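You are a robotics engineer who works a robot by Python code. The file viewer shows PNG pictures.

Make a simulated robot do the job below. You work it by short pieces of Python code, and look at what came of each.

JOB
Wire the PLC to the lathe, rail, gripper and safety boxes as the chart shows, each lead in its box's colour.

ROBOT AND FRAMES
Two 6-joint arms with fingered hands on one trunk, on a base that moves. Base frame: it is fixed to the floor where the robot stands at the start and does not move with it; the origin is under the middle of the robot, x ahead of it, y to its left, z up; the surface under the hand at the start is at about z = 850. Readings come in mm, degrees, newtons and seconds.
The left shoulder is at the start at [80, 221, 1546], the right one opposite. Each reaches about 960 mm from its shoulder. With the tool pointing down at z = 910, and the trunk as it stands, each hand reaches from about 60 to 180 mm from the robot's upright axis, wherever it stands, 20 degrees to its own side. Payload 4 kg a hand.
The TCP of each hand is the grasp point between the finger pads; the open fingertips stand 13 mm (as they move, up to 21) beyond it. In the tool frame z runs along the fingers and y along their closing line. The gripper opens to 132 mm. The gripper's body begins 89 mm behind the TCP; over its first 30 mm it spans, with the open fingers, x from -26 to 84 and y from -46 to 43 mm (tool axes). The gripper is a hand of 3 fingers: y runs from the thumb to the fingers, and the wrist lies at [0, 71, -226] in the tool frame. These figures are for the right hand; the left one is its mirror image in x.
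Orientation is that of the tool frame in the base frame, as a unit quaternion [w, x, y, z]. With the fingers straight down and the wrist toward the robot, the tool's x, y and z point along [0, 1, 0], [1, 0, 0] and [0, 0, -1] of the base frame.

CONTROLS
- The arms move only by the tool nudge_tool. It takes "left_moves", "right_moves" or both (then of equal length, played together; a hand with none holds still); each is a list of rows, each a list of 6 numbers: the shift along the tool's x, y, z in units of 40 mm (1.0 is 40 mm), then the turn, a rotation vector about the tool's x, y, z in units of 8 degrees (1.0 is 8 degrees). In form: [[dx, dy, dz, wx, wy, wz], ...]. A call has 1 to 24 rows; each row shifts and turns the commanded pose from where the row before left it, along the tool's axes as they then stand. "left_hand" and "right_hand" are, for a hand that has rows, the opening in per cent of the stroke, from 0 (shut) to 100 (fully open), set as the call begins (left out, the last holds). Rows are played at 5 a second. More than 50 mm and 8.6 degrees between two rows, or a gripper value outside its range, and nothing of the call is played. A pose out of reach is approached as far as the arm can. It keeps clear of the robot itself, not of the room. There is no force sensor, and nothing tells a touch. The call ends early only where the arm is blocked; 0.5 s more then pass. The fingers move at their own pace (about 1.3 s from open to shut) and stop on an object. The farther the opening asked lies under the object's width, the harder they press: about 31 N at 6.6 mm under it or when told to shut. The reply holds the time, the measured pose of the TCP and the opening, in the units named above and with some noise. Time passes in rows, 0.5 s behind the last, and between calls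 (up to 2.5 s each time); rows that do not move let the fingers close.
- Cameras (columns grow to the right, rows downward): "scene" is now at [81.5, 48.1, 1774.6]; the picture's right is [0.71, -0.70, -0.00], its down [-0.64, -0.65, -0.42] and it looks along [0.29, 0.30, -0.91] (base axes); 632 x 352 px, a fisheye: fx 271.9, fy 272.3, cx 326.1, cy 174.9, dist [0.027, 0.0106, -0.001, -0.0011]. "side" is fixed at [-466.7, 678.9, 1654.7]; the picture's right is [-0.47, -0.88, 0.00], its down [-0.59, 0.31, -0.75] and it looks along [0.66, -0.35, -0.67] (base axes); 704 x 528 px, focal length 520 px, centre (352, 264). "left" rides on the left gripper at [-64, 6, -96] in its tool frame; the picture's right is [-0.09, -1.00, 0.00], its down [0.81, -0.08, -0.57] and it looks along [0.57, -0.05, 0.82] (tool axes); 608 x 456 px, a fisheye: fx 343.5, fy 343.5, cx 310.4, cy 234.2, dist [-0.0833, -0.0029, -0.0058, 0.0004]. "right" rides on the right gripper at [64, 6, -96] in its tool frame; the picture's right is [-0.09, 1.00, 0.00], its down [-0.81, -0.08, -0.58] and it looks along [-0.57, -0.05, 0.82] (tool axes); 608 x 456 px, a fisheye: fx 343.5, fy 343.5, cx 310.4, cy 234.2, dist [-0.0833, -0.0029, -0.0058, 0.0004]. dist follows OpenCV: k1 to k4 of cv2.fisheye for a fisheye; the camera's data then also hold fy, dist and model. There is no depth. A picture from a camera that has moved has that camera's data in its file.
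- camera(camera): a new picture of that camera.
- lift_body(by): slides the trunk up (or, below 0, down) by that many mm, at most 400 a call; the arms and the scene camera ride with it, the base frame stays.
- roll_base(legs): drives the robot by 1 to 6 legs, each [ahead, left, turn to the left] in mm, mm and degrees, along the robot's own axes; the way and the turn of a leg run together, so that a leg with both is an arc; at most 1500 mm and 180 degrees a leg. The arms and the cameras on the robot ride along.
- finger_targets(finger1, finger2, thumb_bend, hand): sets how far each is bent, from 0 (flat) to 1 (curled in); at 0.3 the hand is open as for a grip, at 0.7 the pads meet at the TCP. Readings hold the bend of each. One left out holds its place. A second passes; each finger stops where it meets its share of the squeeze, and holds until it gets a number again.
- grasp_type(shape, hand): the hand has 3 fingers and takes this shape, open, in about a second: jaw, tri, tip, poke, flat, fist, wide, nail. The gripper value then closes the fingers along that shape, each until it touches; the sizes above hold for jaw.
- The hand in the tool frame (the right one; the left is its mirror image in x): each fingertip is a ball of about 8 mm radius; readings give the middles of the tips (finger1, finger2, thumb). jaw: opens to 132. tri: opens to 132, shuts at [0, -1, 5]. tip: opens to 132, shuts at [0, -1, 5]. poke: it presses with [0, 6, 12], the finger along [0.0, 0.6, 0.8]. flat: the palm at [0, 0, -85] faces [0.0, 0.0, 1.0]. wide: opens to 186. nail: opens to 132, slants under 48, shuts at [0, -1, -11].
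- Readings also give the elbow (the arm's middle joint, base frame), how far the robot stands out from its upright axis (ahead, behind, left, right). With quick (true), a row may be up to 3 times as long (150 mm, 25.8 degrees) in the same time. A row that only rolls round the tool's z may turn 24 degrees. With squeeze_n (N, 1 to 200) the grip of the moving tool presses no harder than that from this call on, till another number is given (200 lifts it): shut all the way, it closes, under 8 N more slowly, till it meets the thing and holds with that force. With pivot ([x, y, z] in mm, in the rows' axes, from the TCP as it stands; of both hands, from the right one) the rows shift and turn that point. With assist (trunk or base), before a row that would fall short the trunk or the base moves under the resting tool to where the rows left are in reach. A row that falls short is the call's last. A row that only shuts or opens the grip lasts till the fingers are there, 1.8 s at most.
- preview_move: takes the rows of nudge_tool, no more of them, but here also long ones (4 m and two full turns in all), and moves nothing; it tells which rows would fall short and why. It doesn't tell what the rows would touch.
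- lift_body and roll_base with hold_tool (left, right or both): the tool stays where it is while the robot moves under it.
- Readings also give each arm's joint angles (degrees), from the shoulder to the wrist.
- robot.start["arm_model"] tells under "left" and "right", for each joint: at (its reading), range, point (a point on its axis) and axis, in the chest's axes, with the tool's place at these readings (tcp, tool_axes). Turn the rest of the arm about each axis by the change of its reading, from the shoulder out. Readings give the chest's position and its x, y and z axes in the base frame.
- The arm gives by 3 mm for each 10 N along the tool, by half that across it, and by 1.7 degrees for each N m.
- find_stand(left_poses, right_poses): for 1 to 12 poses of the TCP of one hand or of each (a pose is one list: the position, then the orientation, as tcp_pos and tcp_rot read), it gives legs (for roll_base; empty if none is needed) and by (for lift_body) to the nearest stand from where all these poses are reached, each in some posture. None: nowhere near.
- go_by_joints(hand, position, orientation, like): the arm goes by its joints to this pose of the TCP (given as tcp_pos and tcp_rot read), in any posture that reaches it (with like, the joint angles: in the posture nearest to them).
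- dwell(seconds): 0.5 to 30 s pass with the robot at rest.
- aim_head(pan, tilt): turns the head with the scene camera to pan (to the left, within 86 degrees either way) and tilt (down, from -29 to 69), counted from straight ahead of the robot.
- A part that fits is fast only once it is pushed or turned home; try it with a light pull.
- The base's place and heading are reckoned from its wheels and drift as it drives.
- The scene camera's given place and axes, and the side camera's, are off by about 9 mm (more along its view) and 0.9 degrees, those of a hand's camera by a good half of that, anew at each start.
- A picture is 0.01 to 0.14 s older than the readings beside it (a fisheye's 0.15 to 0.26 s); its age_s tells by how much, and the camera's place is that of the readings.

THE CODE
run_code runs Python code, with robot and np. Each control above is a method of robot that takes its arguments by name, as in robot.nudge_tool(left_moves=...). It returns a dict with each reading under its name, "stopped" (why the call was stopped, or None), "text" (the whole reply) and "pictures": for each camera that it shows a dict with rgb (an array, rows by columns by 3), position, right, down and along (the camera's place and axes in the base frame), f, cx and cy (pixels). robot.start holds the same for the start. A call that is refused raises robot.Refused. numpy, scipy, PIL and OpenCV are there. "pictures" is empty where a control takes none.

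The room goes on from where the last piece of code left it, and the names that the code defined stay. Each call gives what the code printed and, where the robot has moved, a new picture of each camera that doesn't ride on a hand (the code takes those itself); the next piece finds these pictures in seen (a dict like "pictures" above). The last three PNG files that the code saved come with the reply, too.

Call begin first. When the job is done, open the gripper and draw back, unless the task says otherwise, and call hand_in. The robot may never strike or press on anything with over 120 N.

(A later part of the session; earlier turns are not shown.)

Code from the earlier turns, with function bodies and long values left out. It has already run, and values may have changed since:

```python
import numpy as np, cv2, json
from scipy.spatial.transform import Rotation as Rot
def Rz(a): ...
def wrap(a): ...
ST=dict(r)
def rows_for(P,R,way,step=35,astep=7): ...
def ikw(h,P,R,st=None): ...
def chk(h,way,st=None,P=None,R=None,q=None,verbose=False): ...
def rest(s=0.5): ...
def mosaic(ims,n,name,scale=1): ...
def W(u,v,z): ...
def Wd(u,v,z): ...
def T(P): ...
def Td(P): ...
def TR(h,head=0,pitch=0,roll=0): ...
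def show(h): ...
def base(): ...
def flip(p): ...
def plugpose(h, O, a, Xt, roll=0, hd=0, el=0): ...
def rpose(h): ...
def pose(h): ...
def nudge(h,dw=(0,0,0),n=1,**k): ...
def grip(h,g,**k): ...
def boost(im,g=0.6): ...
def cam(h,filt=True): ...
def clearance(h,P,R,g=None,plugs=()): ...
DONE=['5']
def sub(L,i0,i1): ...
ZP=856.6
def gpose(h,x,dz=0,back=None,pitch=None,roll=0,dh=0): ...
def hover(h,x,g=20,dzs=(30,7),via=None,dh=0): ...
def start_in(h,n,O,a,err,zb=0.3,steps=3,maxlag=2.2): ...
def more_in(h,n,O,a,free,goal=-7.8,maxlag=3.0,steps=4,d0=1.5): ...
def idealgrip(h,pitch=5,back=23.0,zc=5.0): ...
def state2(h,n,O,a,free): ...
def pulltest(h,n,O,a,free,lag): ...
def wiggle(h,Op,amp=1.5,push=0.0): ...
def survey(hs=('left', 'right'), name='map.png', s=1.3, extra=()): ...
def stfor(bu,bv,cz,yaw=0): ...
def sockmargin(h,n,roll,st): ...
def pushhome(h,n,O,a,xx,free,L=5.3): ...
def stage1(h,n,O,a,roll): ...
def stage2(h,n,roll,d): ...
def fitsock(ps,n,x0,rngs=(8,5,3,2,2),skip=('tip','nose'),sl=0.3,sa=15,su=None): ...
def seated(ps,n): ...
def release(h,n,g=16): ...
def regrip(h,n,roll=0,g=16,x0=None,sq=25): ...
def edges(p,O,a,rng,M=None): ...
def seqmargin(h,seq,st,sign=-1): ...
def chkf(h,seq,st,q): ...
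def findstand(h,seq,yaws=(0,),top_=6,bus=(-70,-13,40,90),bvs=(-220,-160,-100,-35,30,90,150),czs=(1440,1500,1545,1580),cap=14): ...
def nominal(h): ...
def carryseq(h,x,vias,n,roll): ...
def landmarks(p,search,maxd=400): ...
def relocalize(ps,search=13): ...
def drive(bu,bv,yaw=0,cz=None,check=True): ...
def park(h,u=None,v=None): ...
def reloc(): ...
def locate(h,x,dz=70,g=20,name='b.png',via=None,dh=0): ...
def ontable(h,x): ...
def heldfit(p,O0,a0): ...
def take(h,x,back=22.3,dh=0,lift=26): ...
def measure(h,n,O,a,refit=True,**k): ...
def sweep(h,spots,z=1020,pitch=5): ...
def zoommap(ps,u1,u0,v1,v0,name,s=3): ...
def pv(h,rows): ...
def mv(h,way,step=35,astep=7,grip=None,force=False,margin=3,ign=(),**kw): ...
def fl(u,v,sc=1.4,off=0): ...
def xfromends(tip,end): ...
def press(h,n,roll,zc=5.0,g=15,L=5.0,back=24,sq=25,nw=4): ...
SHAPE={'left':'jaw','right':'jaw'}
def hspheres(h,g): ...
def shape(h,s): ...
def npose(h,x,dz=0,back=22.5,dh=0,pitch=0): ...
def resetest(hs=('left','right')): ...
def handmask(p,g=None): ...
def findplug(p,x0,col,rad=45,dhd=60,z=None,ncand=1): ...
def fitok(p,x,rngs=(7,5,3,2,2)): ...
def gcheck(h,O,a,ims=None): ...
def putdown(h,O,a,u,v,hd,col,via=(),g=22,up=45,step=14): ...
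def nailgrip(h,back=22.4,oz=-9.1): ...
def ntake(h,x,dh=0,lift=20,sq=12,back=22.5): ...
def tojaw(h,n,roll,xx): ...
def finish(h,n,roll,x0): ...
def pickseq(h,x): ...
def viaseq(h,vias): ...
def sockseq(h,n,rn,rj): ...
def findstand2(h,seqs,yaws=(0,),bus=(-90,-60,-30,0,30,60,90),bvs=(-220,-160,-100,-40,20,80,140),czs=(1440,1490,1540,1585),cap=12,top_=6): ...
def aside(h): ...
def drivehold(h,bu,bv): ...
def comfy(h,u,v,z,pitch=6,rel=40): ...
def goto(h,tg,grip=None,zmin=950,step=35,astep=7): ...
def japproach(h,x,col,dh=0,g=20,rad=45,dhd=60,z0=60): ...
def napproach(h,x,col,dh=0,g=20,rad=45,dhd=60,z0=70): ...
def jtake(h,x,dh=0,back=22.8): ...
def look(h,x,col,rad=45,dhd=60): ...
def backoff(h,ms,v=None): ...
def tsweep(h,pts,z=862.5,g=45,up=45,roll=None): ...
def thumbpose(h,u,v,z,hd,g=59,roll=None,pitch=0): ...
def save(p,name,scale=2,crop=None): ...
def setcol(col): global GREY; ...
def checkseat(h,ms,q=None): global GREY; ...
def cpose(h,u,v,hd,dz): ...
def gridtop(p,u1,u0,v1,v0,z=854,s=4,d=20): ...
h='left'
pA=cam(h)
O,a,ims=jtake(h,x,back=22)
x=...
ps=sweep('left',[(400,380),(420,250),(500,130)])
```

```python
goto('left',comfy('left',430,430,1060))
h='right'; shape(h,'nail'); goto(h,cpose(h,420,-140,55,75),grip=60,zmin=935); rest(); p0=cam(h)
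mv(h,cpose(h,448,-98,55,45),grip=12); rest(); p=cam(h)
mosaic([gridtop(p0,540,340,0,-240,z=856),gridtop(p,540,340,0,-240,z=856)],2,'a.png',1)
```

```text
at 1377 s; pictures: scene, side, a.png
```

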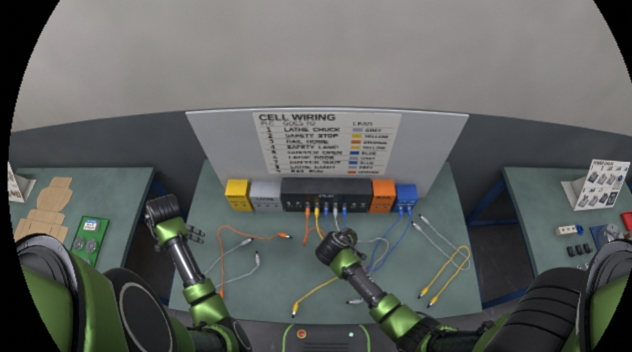

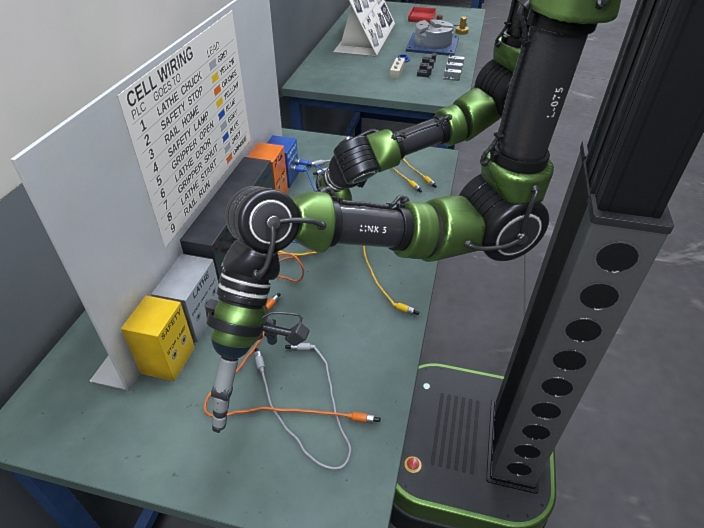

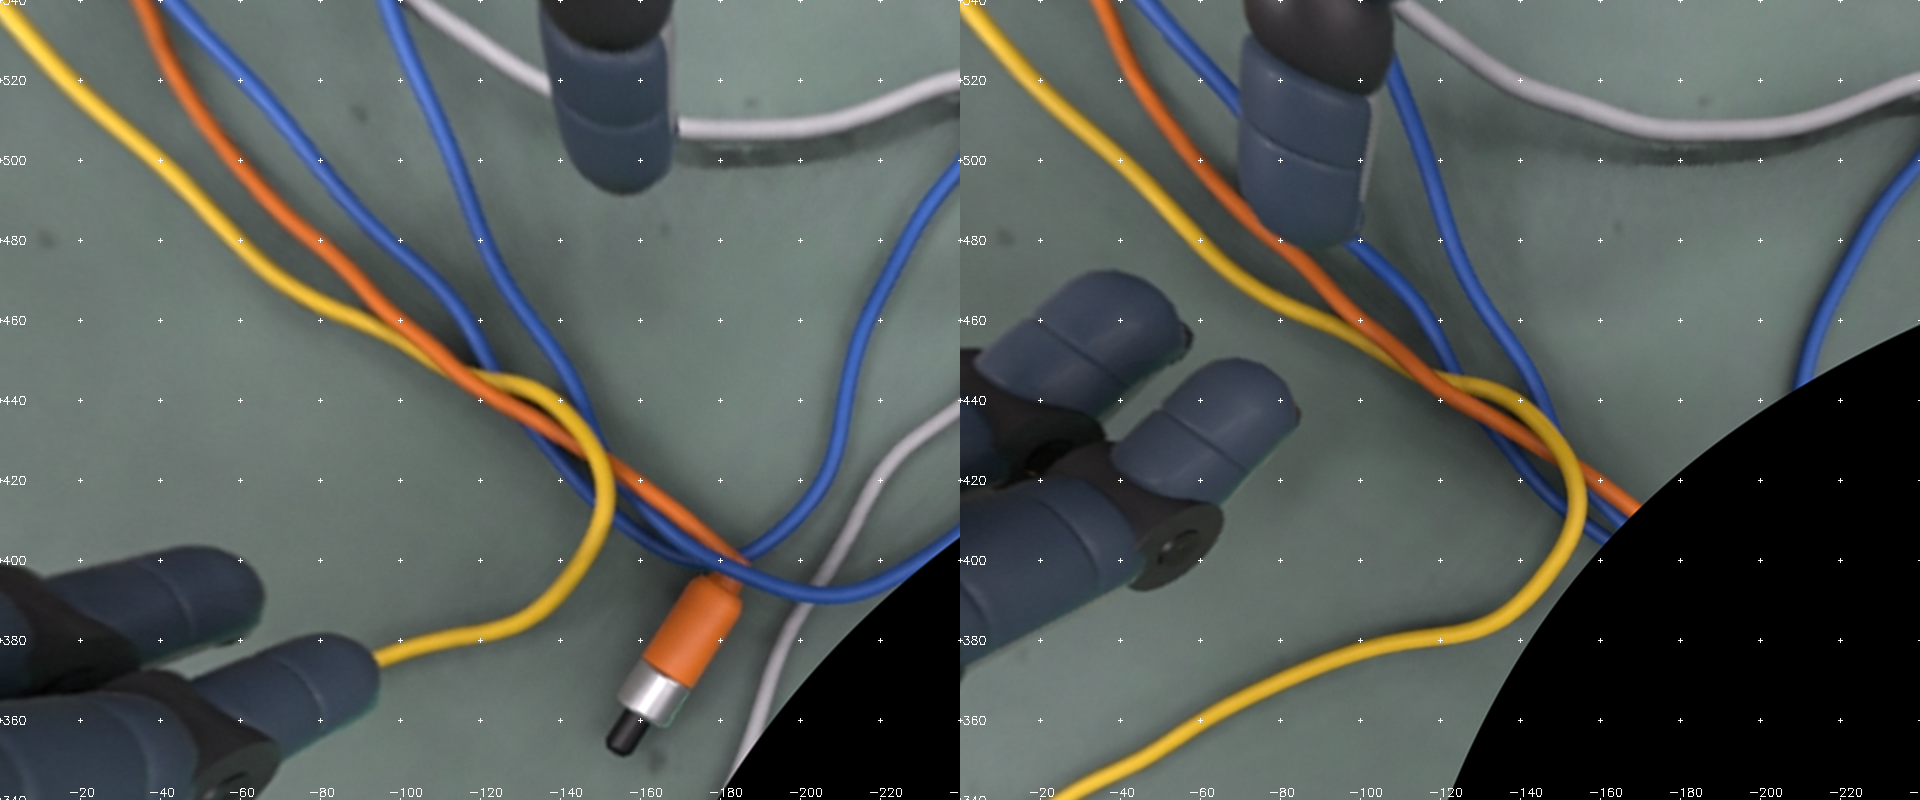

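```python
hd=46
mv(h,cpose(h,474,-85,hd,22),grip=8,step=15); rest(); p=cam(h); ims=[boost(flip(p))]
mv(h,cpose(h,474,-85,hd,2.0),step=4,contact=True,margin=0); rest(); print(T(rpose(h)[0])); ims+=[boost(flip(cam(h,False)))]
mosaic([i[50:400,120:470] for i in ims],3,'a.png',1.8)
```

```text
[474.85 -85.12 851.  ]
at 1381 s; pictures: scene, side, a.png
```

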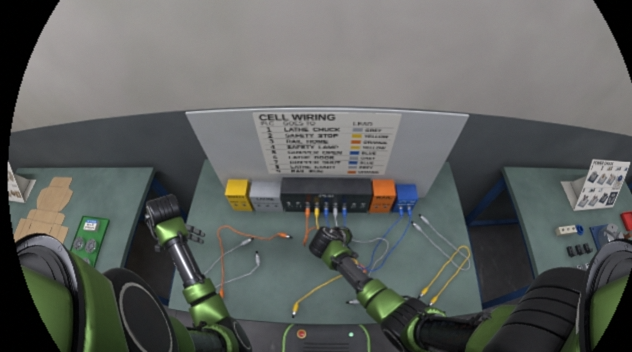

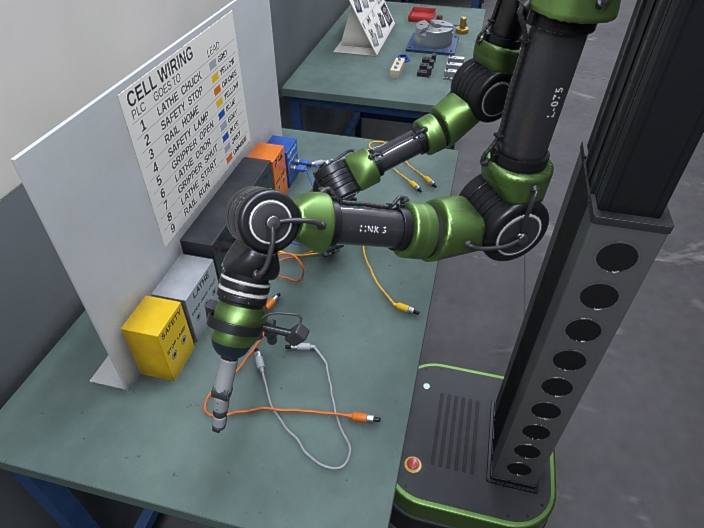

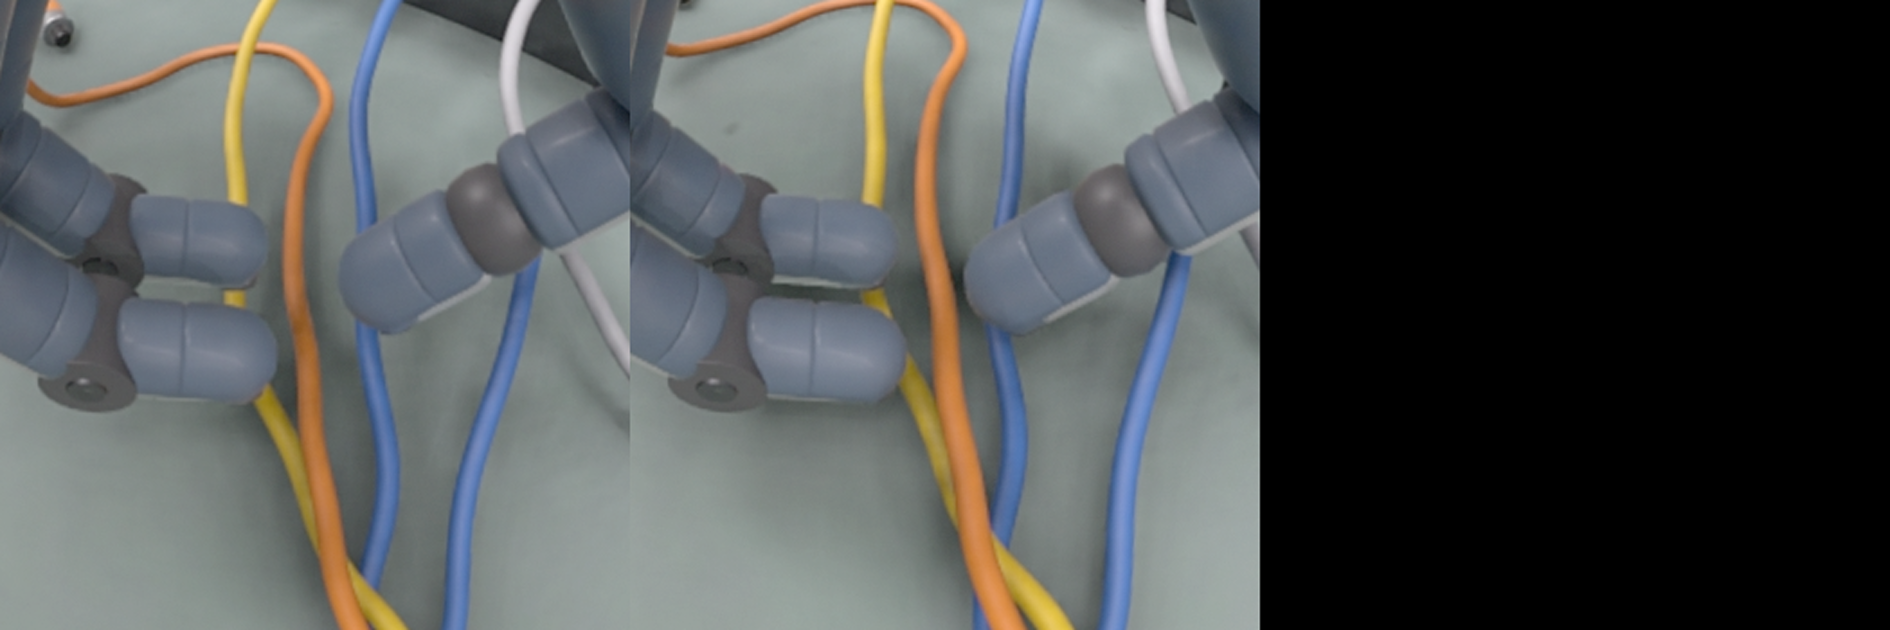

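```python
grip(h,0,squeeze_n=4); rest(); print(ST[h+'_fingertips'])
nudge(h,(0,0,20),n=4); rest(); ims=[boost(flip(cam(h)))]
for cand in ((370,110,960,-80,22),(380,130,980,-75,20),(400,150,990,-70,15)):
    try: goto('left',(W(*cand[:3]),TR('left',cand[3],cand[4]))); break
    except RuntimeError as e: print(e)
rest(); ims.append(boost(flip(cam('left'))))
mv(h,cpose(h,462,-105,hd,65),step=7); rest(); ims.append(boost(flip(cam('left'))))
mosaic(ims,3,'a.png',1.05)
```

```text
[[12.0, 3.6, -10.1], [-12.3, 4.6, -10.9], [0.1, -9.7, -11.9]]
no way: None end margin [1.3, -0.7, -70.6, -70.6]
at 1391 s; pictures: scene, side, a.png
```

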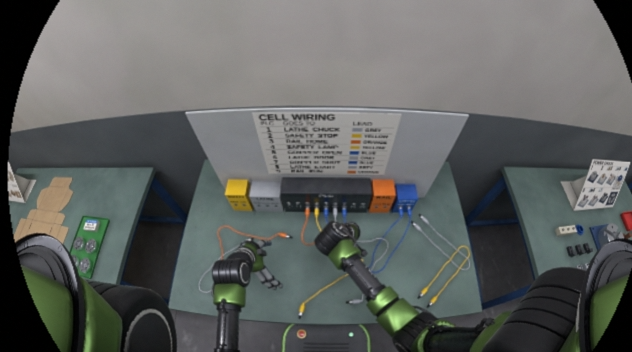

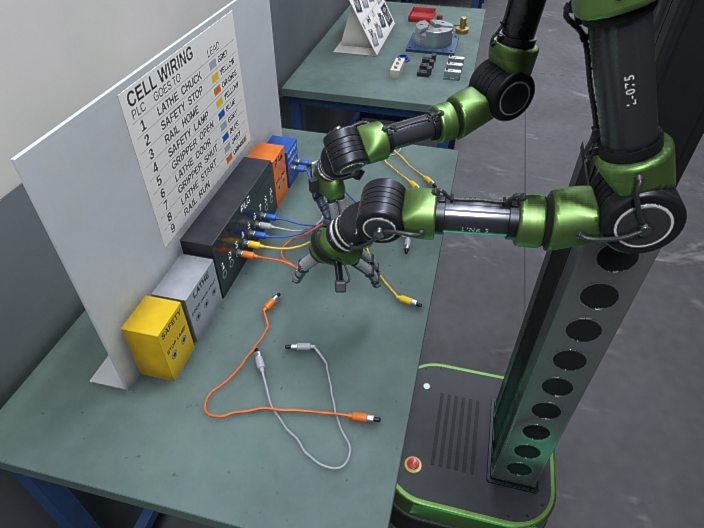

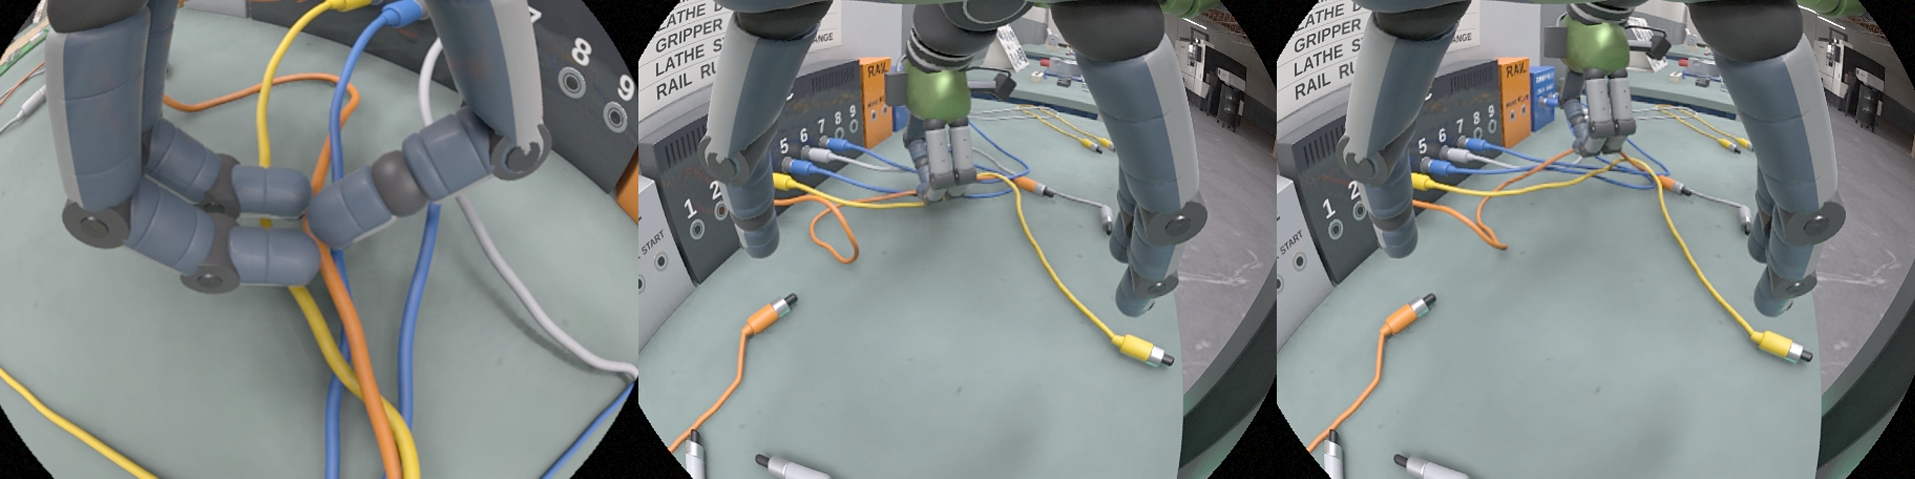

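```python
ims=[]
for (u,v,dz) in ((452,-135,115),(448,-150,150),(446,-155,185)):
    mv(h,cpose(h,u,v,hd,dz),step=7); rest(); ims.append(cv2.resize(boost(flip(cam('left')))[20:290,170:440].astype(np.uint8),None,fx=2.3,fy=2.3,interpolation=cv2.INTER_CUBIC))
mosaic(ims,3,'a.png',1); save(boost(flip(cam(h))),'b.png',1.2)
```

```text
at 1404 s; pictures: scene, side, a.png, b.png
```

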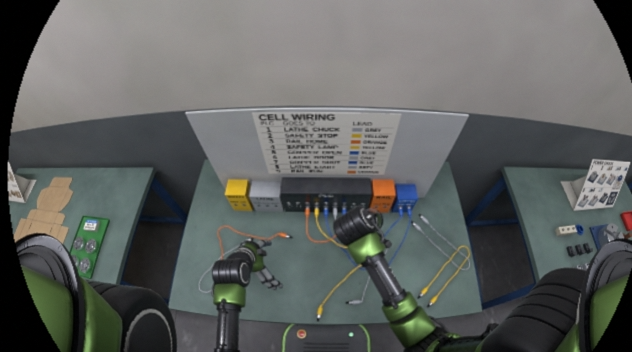

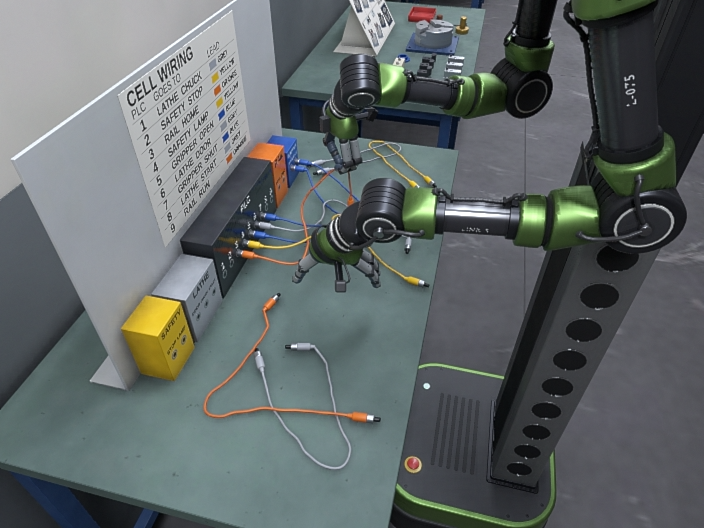

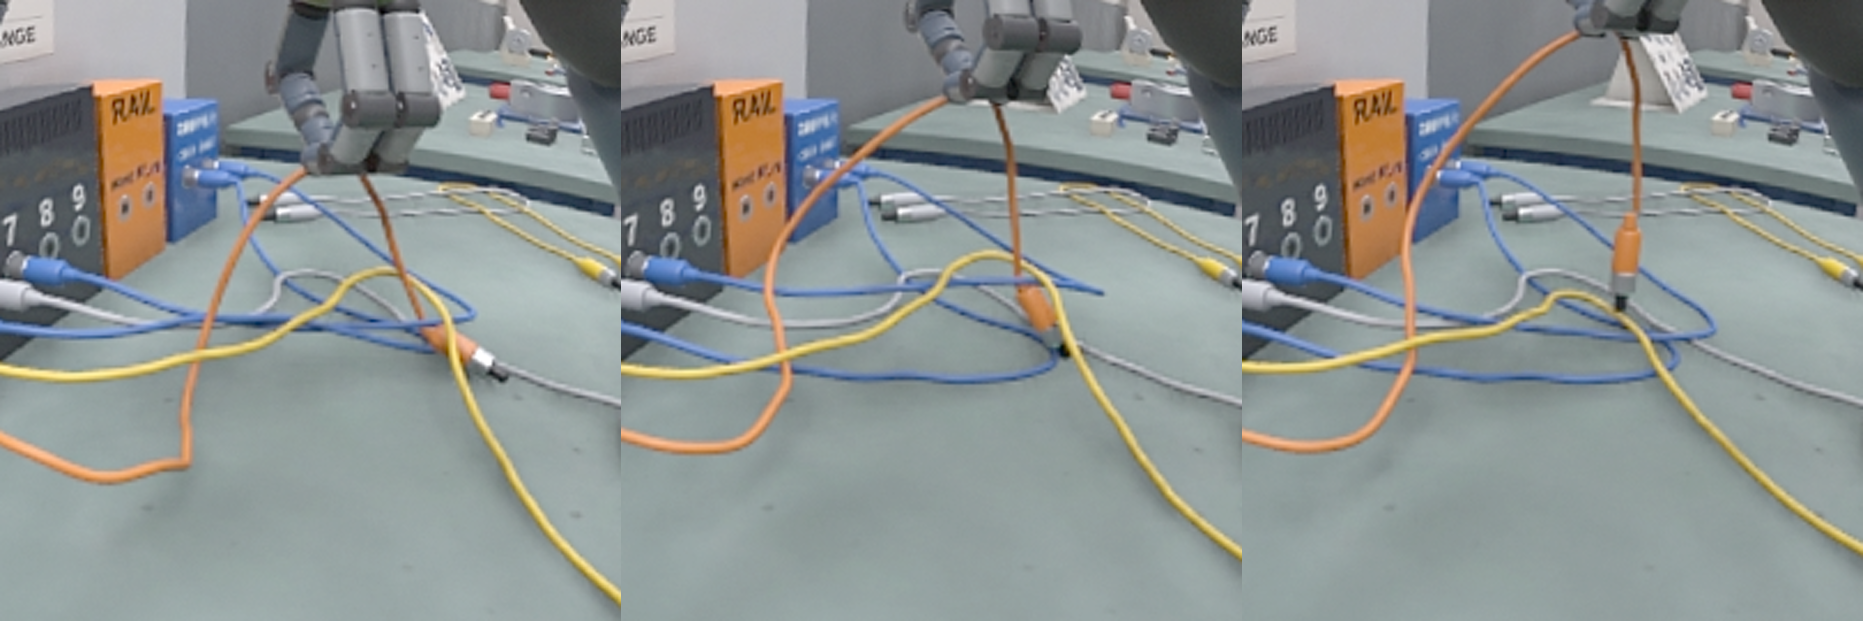

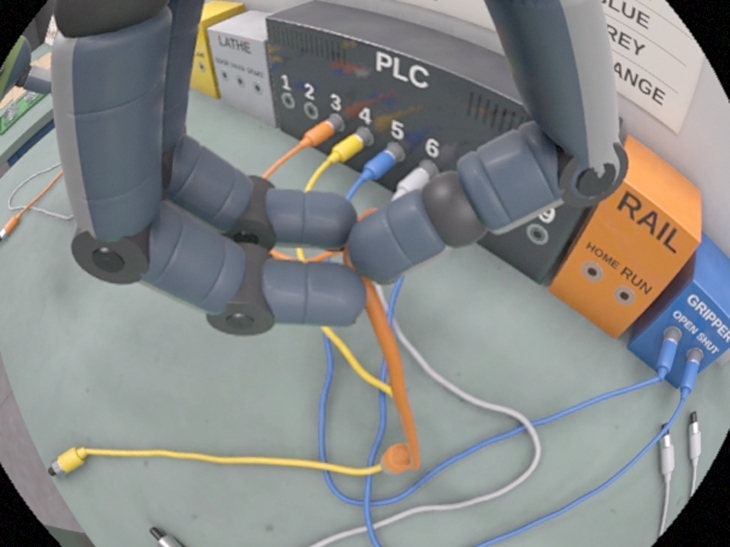

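```python
pl=cam('left'); pr=cam(h)
mv(h,cpose(h,450,-155,hd,200),step=7)
mv(h,[cpose(h,510,-160,80,200),cpose(h,555,-160,105,200)],step=9,astep=4); rest(1); ims=[boost(flip(cam('left')))]
mv(h,[cpose(h,560,-160,105,165),cpose(h,535,-145,106,130)],step=7,astep=4); rest(); ims+=[boost(flip(cam('left')))]
mv(h,[cpose(h,490,-120,108,70),cpose(h,462,-100,108,22)],step=7,astep=4); rest(); ims+=[boost(flip(cam('left')))]
mosaic(ims,3,'a.png',1.05)
```

```text
Traceback (most recent call last):
  File "code167", line 3, in <module>
    mv(h,[cpose(h,510,-160,80,200),cpose(h,555,-160,105,200)],step=9,astep=4); rest(1); ims=[boost(flip(cam('left')))]
    ~~^^^^^^^^^^^^^^^^^^^^^^^^^^^^^^^^^^^^^^^^^^^^^^^^^^^^^^^^^^^^^^^^^^^^^^^
  File "code80", line 7, in mv
    if (m<0.5 or j>25) and not force: raise RuntimeError(f'path bad margin {m} jump {j} {q}')
                                      ^^^^^^^^^^^^^^^^^^^^^^^^^^^^^^^^^^^^^^^^^^^^^^^^^^^^^^^
RuntimeError: path bad margin -6.3 jump 356.4 [-13.36   2.26   0.   103.98   1.36 -66.03 178.02]
at 1407 s; pictures: scene, side
```

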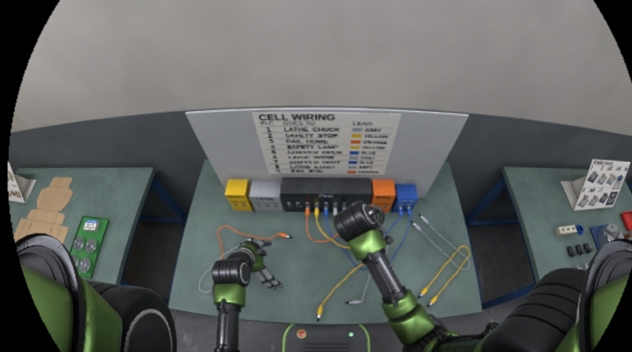

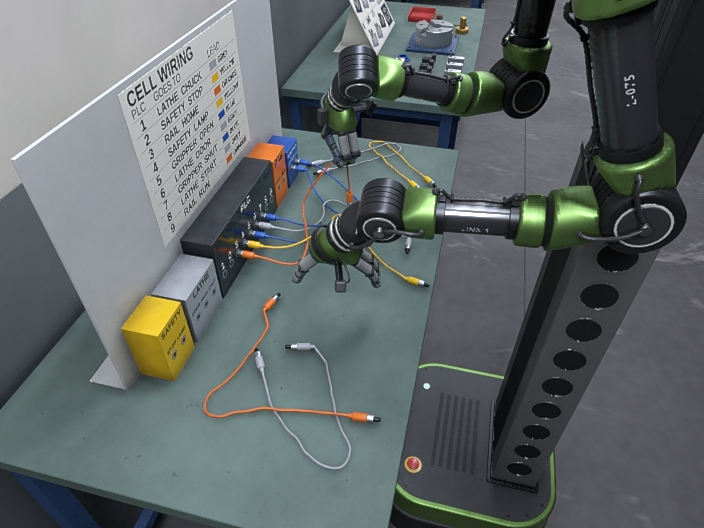

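```python
mv(h,[cpose(h,510,-160,70,200),cpose(h,565,-155,90,200)],step=9,astep=4); rest(1); ims=[boost(flip(cam('left')))]
mv(h,[cpose(h,570,-155,92,165),cpose(h,540,-140,94,130)],step=7,astep=4); rest(); ims+=[boost(flip(cam('left')))]
mv(h,[cpose(h,495,-118,98,70),cpose(h,470,-95,102,24)],step=7,astep=4); rest(); ims+=[boost(flip(cam('left')))]
mosaic(ims,3,'a.png',1.05); save(boost(flip(cam(h))),'b.png',1)
```

```text
at 1421 s; pictures: scene, side, a.png, b.png
```

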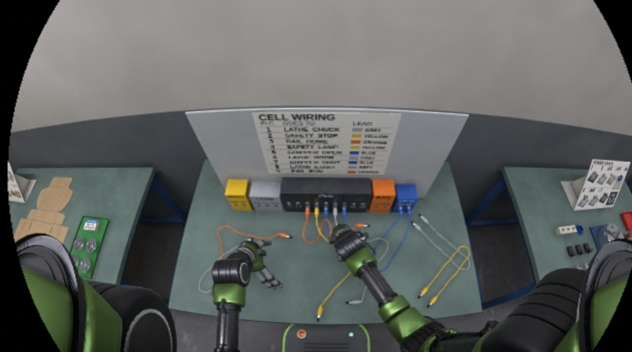

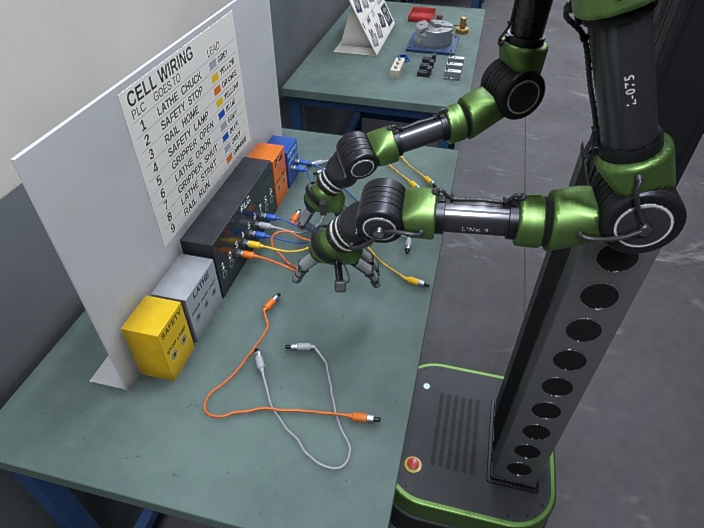

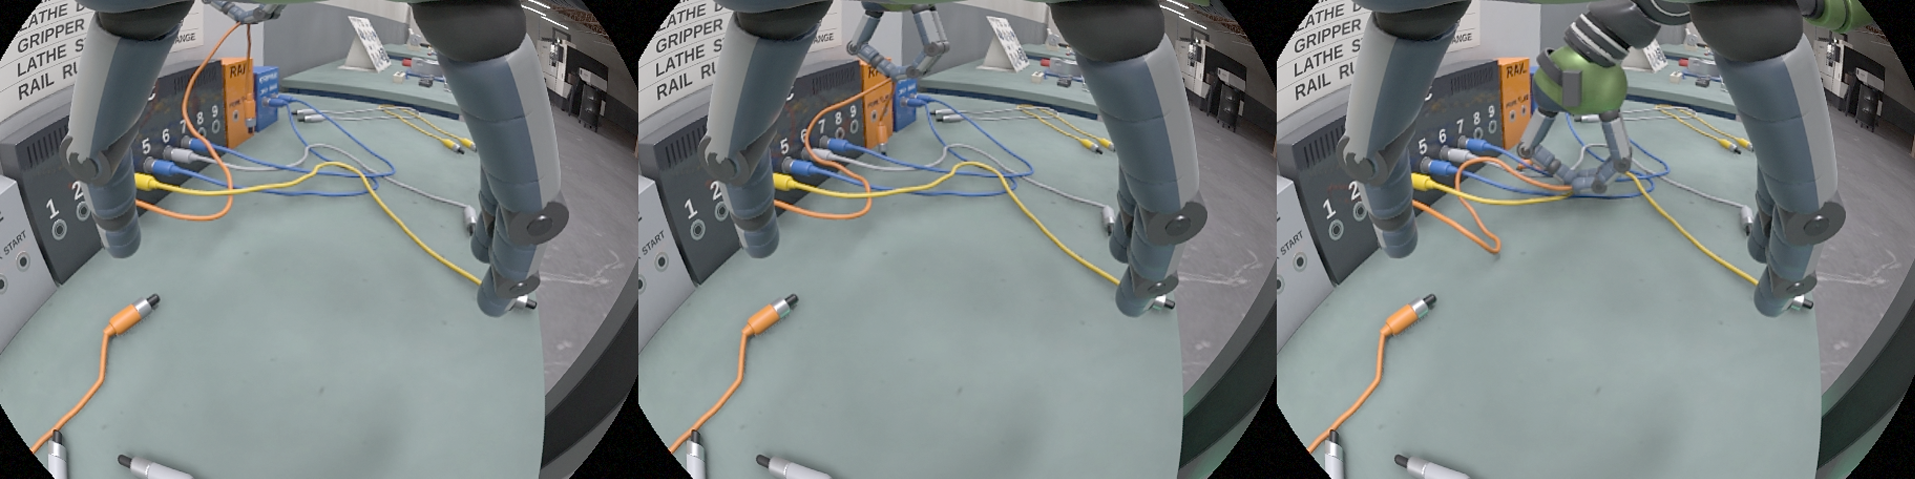

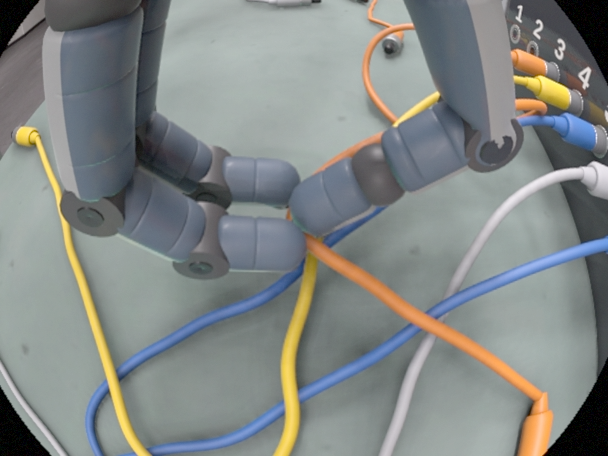

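```python
nudge(h,(0,0,-8),n=2,contact=True); grip(h,14); rest(); nudge(h,(0,0,70),n=5,contact=True); rest(); resetest([h])
goto('left',comfy('left',400,300,1040))
goto(h,(W(500,-190,960),TR(h,10,3)),grip=100); x,p=look(h,[548,-205,ZP,-85,0],'o',50,50); xO2U=x.copy(); im1=gridtop(p,640,420,-40,-340,s=2.6)
goto(h,(W(290,-30,970),TR(h,100,0))); x,p=look(h,[225,-10,ZP,165,0],'y',50,50); xY1b=x.copy(); im2=gridtop(p,400,180,120,-180,s=2.6)
mosaic([im1,im2],2,'a.png',1)
print('O2U left'); findstand2('left',[('left',[gpose('left',xO2U,60),gpose('left',xO2U,0),gpose('left',xO2U,30)]+sockseq('left','HOME',0,0))],top_=4)
print('O2U right'); findstand2('right',[('right',[gpose('right',xO2U,50),gpose('right',xO2U,0),gpose('right',xO2U,30)]+sockseq('right','HOME',0,0))],top_=4)
for hh in('left','right'): print('Y1b',hh,seqmargin(hh,pickseq(hh,xY1b),ST))
```

```text
look [ 567.72 -200.62  856.6   -93.14   -0.  ] score 1.61 e 0.30
look [225.12 -17.96 856.6  168.66   0.  ] score 1.61 e 0.29
O2U left
([10.7], (90, -220, 0, 1585))
([8.2], (60, -220, 0, 1540))
([6.1], (90, -160, 0, 1540))
([5.3], (90, -220, 0, 1540))
O2U right
([2.1], (90, -160, 0, 1585))
Y1b left (np.float64(39.777456354272886), array([-38.99, -26.22,   0.  , 105.44,  39.37, -63.89, 104.84]))
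Y1b right (np.float64(27.396858798105086), array([-54.31, -23.49,   0.  , 103.93,  22.28, -45.11, 144.6 ]))
at 1436 s; pictures: scene, side, a.png
```

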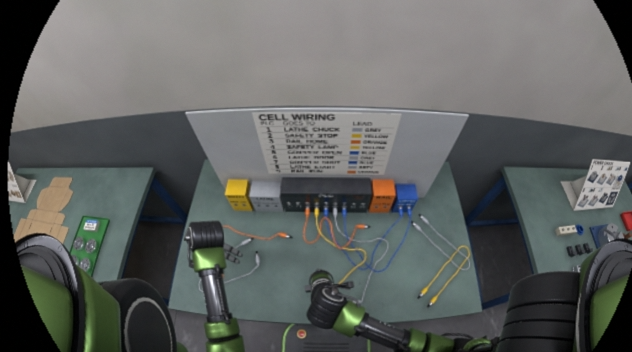

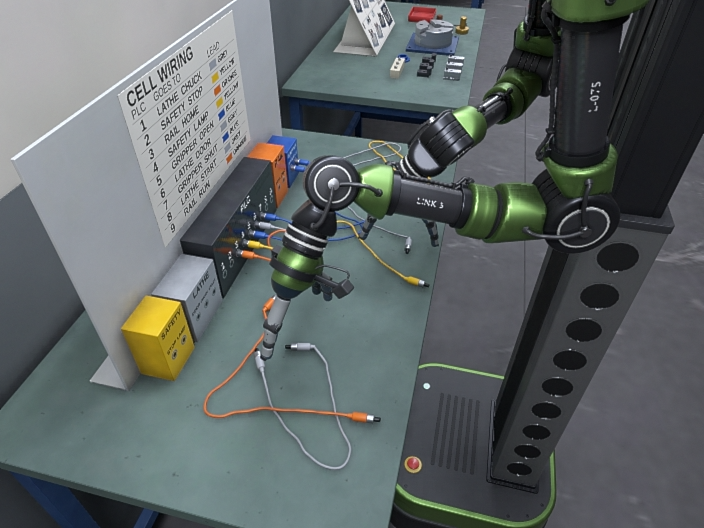

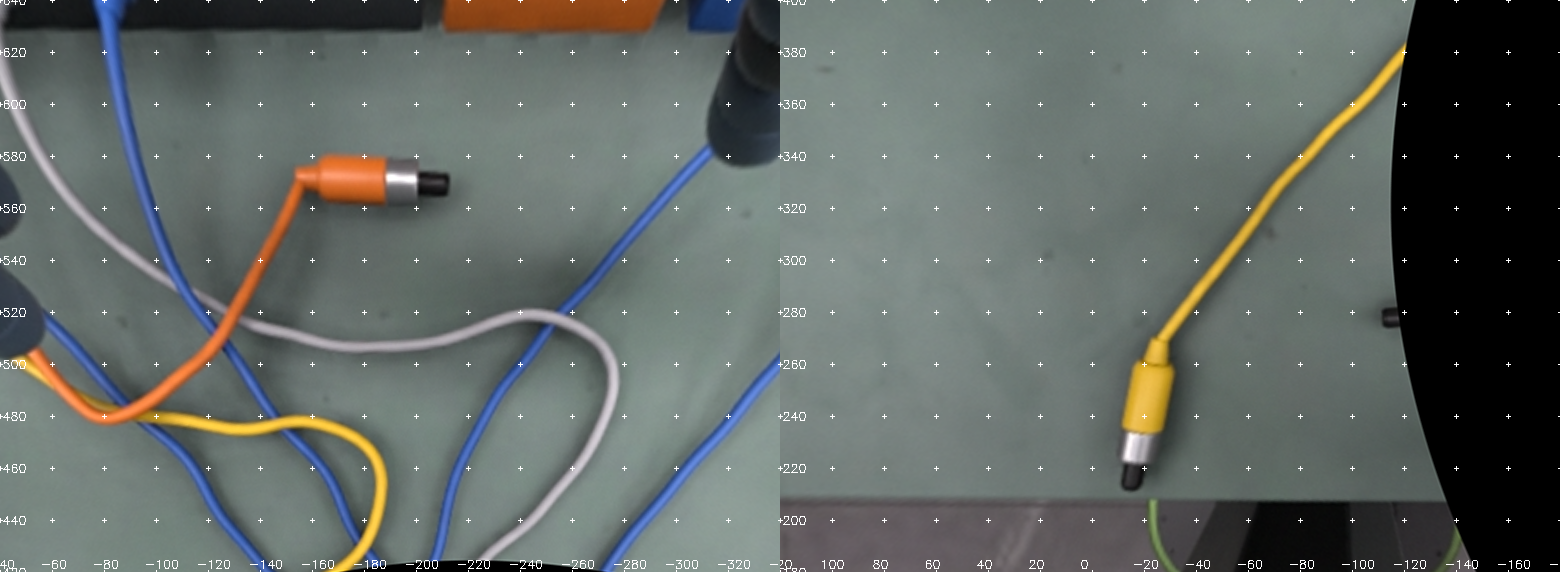

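```python
goto('right',comfy('right',430,-430,1040)); aside('right')
h='left'; shape(h,'nail'); tg=npose(h,xY1b,80)
way=[comfy(h,480,150,1000,rel=0),comfy(h,480,100,960,rel=-60),comfy(h,480,60,950,rel=-110),comfy(h,420,30,950,rel=-160),tg]
print(chk(h,way))
s=ikw(h,*tg); print(s[:2])
```

```text
(-13.4, 5.0, array([-38.73, -27.2 ,   0.  , 109.62,  38.56, -66.48, 106.78]))
[(np.float64(37.38240281021467), array([-38.73, -27.2 ,   0.  , 109.62,  38.56, -66.48, 106.78])), (np.float64(22.55838234802988), array([ -38.73,  -27.2 ,    0.  ,  109.62, -141.44,   66.48,  -73.22]))]
at 1443 s; pictures: scene, side
```

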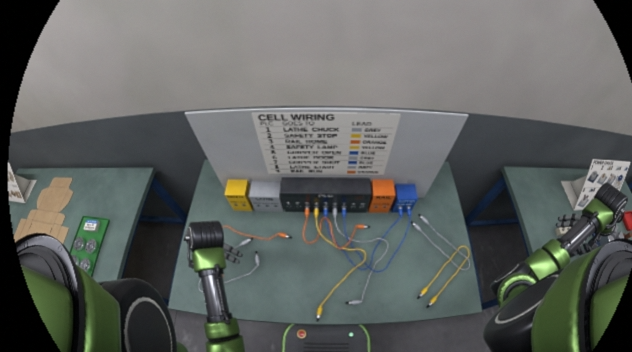

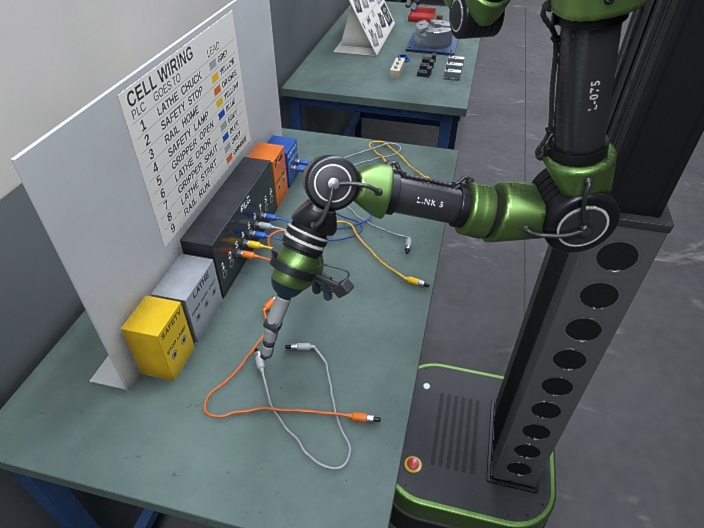

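```python
def shoulder(h):
    b=base(); s=1 if h=='left' else -1; return np.array([b[0],b[1]])+Rz(np.radians(b[2]))[:2,:2]@np.array([75,s*221])
def azim(h,u,v): sh=shoulder(h); return np.degrees(np.arctan2(v-sh[1],u-sh[0]))
def relhead(h,P,R):
    t=T(P); f=Td(R[:,0]*(1 if h=='left' else -1)); r=wrap(np.degrees(np.arctan2(f[1],f[0]))-azim(h,t[0],t[1]))
    return (r+360 if r<-95 else r) if h=='left' else (r-360 if r>95 else r)
def tilted(h,u,v,z,rel,tilt):
    az=azim(h,u,v); ax=Wd(np.sin(np.radians(az)),-np.cos(np.radians(az)),0)
    return (W(u,v,z),Rot.from_rotvec(ax*np.radians(tilt)).as_matrix()@TR(h,az+rel,0))
_goto=goto
def goto(h,tg,grip=None,zmin=950,step=35,astep=7):
    P,R=pose(h); r0=relhead(h,P,R); r1=relhead(h,*tg); s=1 if h=='left' else -1
    if max(s*r0,s*r1)<75 or abs(r1-r0)<40:
        try: return _goto(h,tg,grip,zmin,step,astep)
        except RuntimeError as e:
            if 'stopped' in str(e): raise
            print('goto:',str(e)[:150])
    t0=T(P); t1=T(tg[0]); up=[(W(t0[0]-(25 if t0[0]>570 else 0),t0[1],zmin),R)] if t0[2]<zmin-5 else []; dn=[(W(t1[0],t1[1],zmin),tg[1])] if t1[2]<zmin-25 else []
    sc=[]; n=int(abs(r1-r0)//50)+2
    for um in(470,420,520):
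        for zz in(990,960,1030):
            for tilt in(22,30):
                vs=np.linspace(t0[1],t1[1],n+2)[1:-1]; rs=np.linspace(r0,r1,n+2)[1:-1]; rs[0]=(r0+rs[0])/2; rs[-1]=(r1+rs[-1])/2
                w=up+[tilted(h,um,v,zz,r,tilt) for v,r in zip(vs,rs)]+dn+[tg]; m,j,q=chk(h,w)
                if m>0.5 and j<25: sc.append((min(m,6)-0.001*len(sc),len(sc),w))
        if sc and max(z[0] for z in sc)>5: break
    sc.sort(key=lambda z:-z[0]); last=None
    for _,_,w in sc[:6]:
        try: return mv(h,w,grip=grip,step=step,astep=astep)
        except RuntimeError as e:
            last=e
            if 'stopped' in str(e): raise
    raise RuntimeError(f'no turn: {last} rel {r0:.0f}->{r1:.0f}')
x,p=napproach(h,xY1b,'y',rad=25,dhd=25,z0=70); show(h)
print(pv(h,rows_for(*pose(h),[npose(h,x,0)]))[0])
```

```text
look [223.29 -17.83 856.6  168.66   0.  ] score 1.63 e 0.27
left UVZ [246.77 -22.02 917.82] head 168.6 z [ 0.  0. -1.] grip 26.6 q [-39.9, -27.1, 0.0, 108.1, 38.3, -64.7, 106.9]
False
at 1454 s; pictures: scene, side, b.png
```

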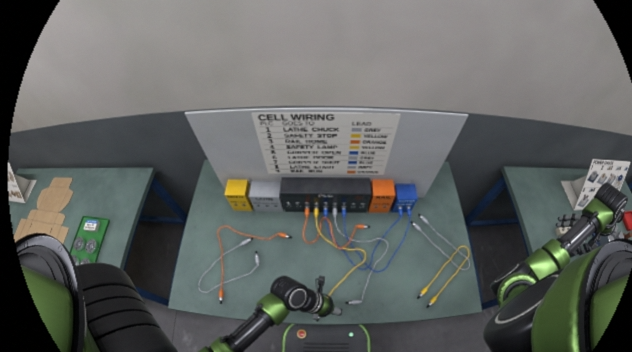

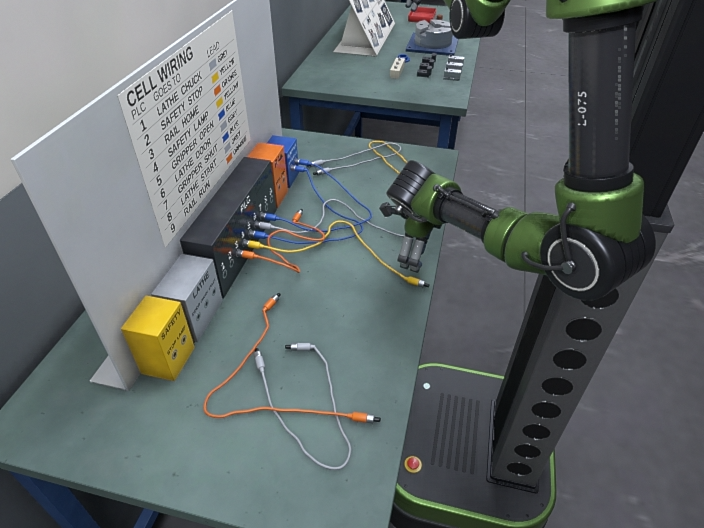

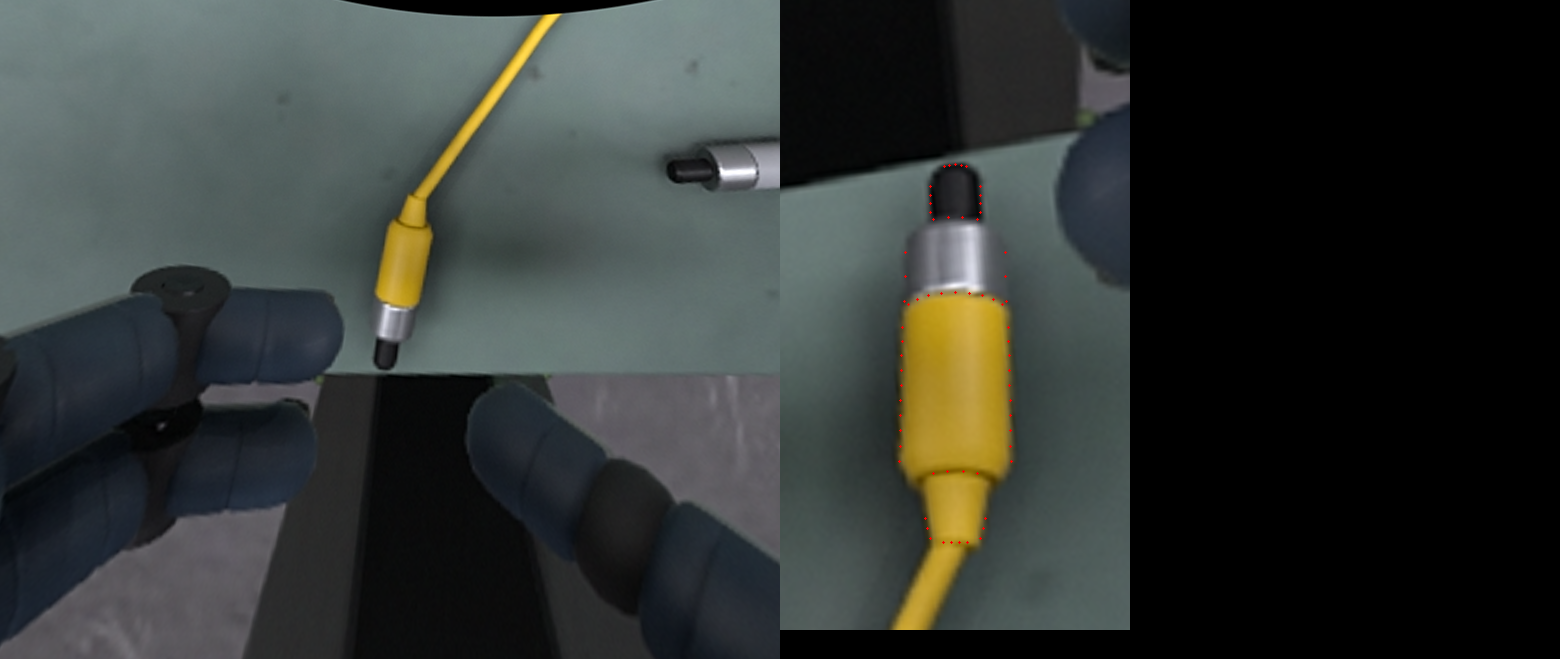

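```python
O,a,ims=ntake(h,x,back=22)
for (u,v,hd) in ((335,110,125),(335,90,135),(330,70,145),(320,50,155)):
    w=[plugpose(h,O,a,[270,0,880],0,hd=160),plugpose(h,O,a,[u,v,880],0,hd=hd),plugpose(h,O,a,[u,v,856],0,hd=hd),plugpose(h,O,a,[u,v,920],0,hd=hd)]
    m=chk(h,w)[0]; bad=pv(h,rows_for(*pose(h),w))[0]; print(u,v,hd,m,bad)
    if m>2 and not bad: break
x,p=putdown(h,O,a,u,v,hd,'y',via=w[:2],up=60,step=10); xY1b=x.copy()
save(gridtop(p,480,200,220,-160,s=2.2),'a.png',1)
```

```text
O [22.18  0.42 -9.14] a [ 1. -0. -0.] e 0.35 z 847.8
held [23.38 -2.43 -9.13] [ 1.   -0.03 -0.  ] 0.35 12.5
lifted [23.44 -2.37 -9.13] [ 1.   -0.04 -0.  ] 0.55 11.4
335 110 125 1.3 False
335 90 135 7.0 False
look [335.64  89.59 856.6  135.03   0.  ] score 1.48 e 0.28
at 1472 s; pictures: scene, side, a.png
```

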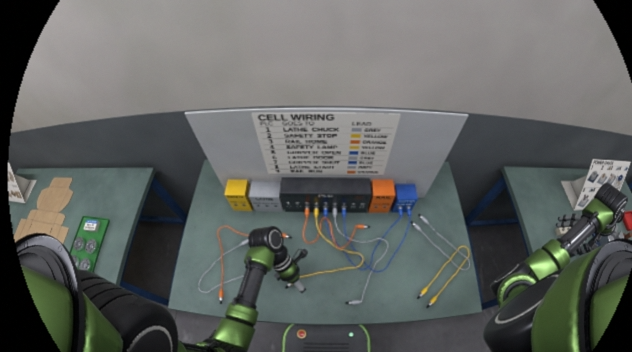

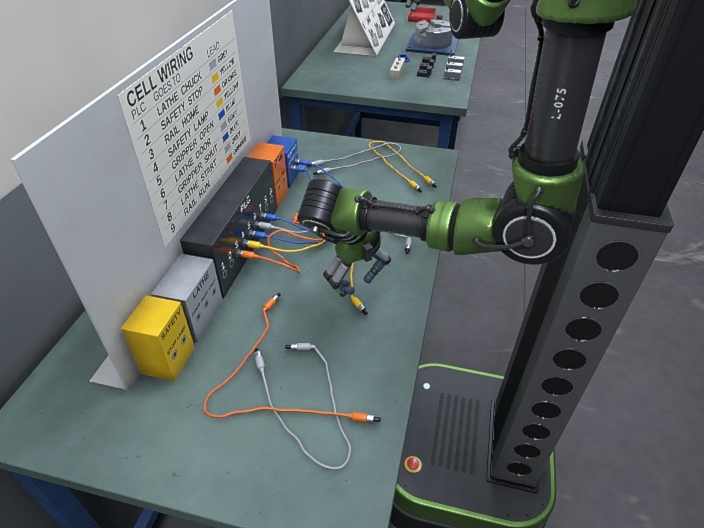

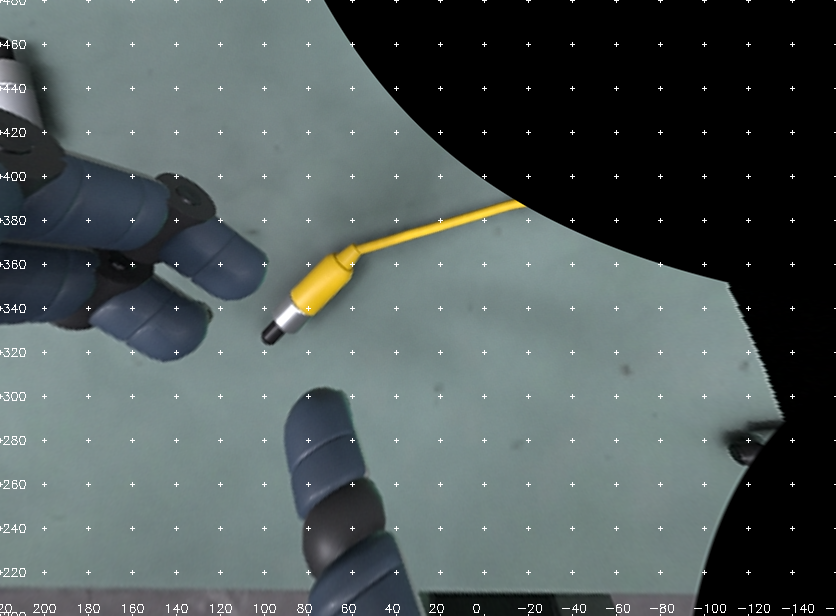

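```python
print(clearance('left',*gpose('left',xO2U,0),24,DONE)); SHAPE['left']='jaw'; print(clearance('left',*gpose('left',xO2U,0),24,DONE),clearance('left',*gpose('left',xO2U,50),24,DONE)); SHAPE['left']='nail'
goto('left',comfy('left',450,200,1030,rel=30),grip=100); goto('right',comfy('right',430,-480,1080),grip=100)
shape('left','jaw')
drive(85,-215,0,1585); ps=reloc()
```

```text
{'box': np.float64(-8.400770792376193), 'board': np.float64(61.39922920762376), 'table': np.float64(16.745336582609298), 'plug': np.float64(49.81099391694636)}
{'box': np.float64(4.593301200117594), 'board': np.float64(74.39330120011755), 'table': np.float64(0.7672639898095213), 'plug': np.float64(49.81099391694636)} {'box': np.float64(4.593301200117594), 'board': np.float64(74.39330120011755), 'table': np.float64(50.76726398980952), 'plug': np.float64(53.70778769618396)}
base [  82.48 -215.57   -0.19 1586.8 ]
reloc [21, 0] [1.39 0.59] -0.23 rms 0.28
reloc [21, 0] [ 0.   -0.01] -0.0 rms 0.28
base [  81.81 -218.38    0.04 1586.8 ]
at 1487 s; pictures: scene, side
```

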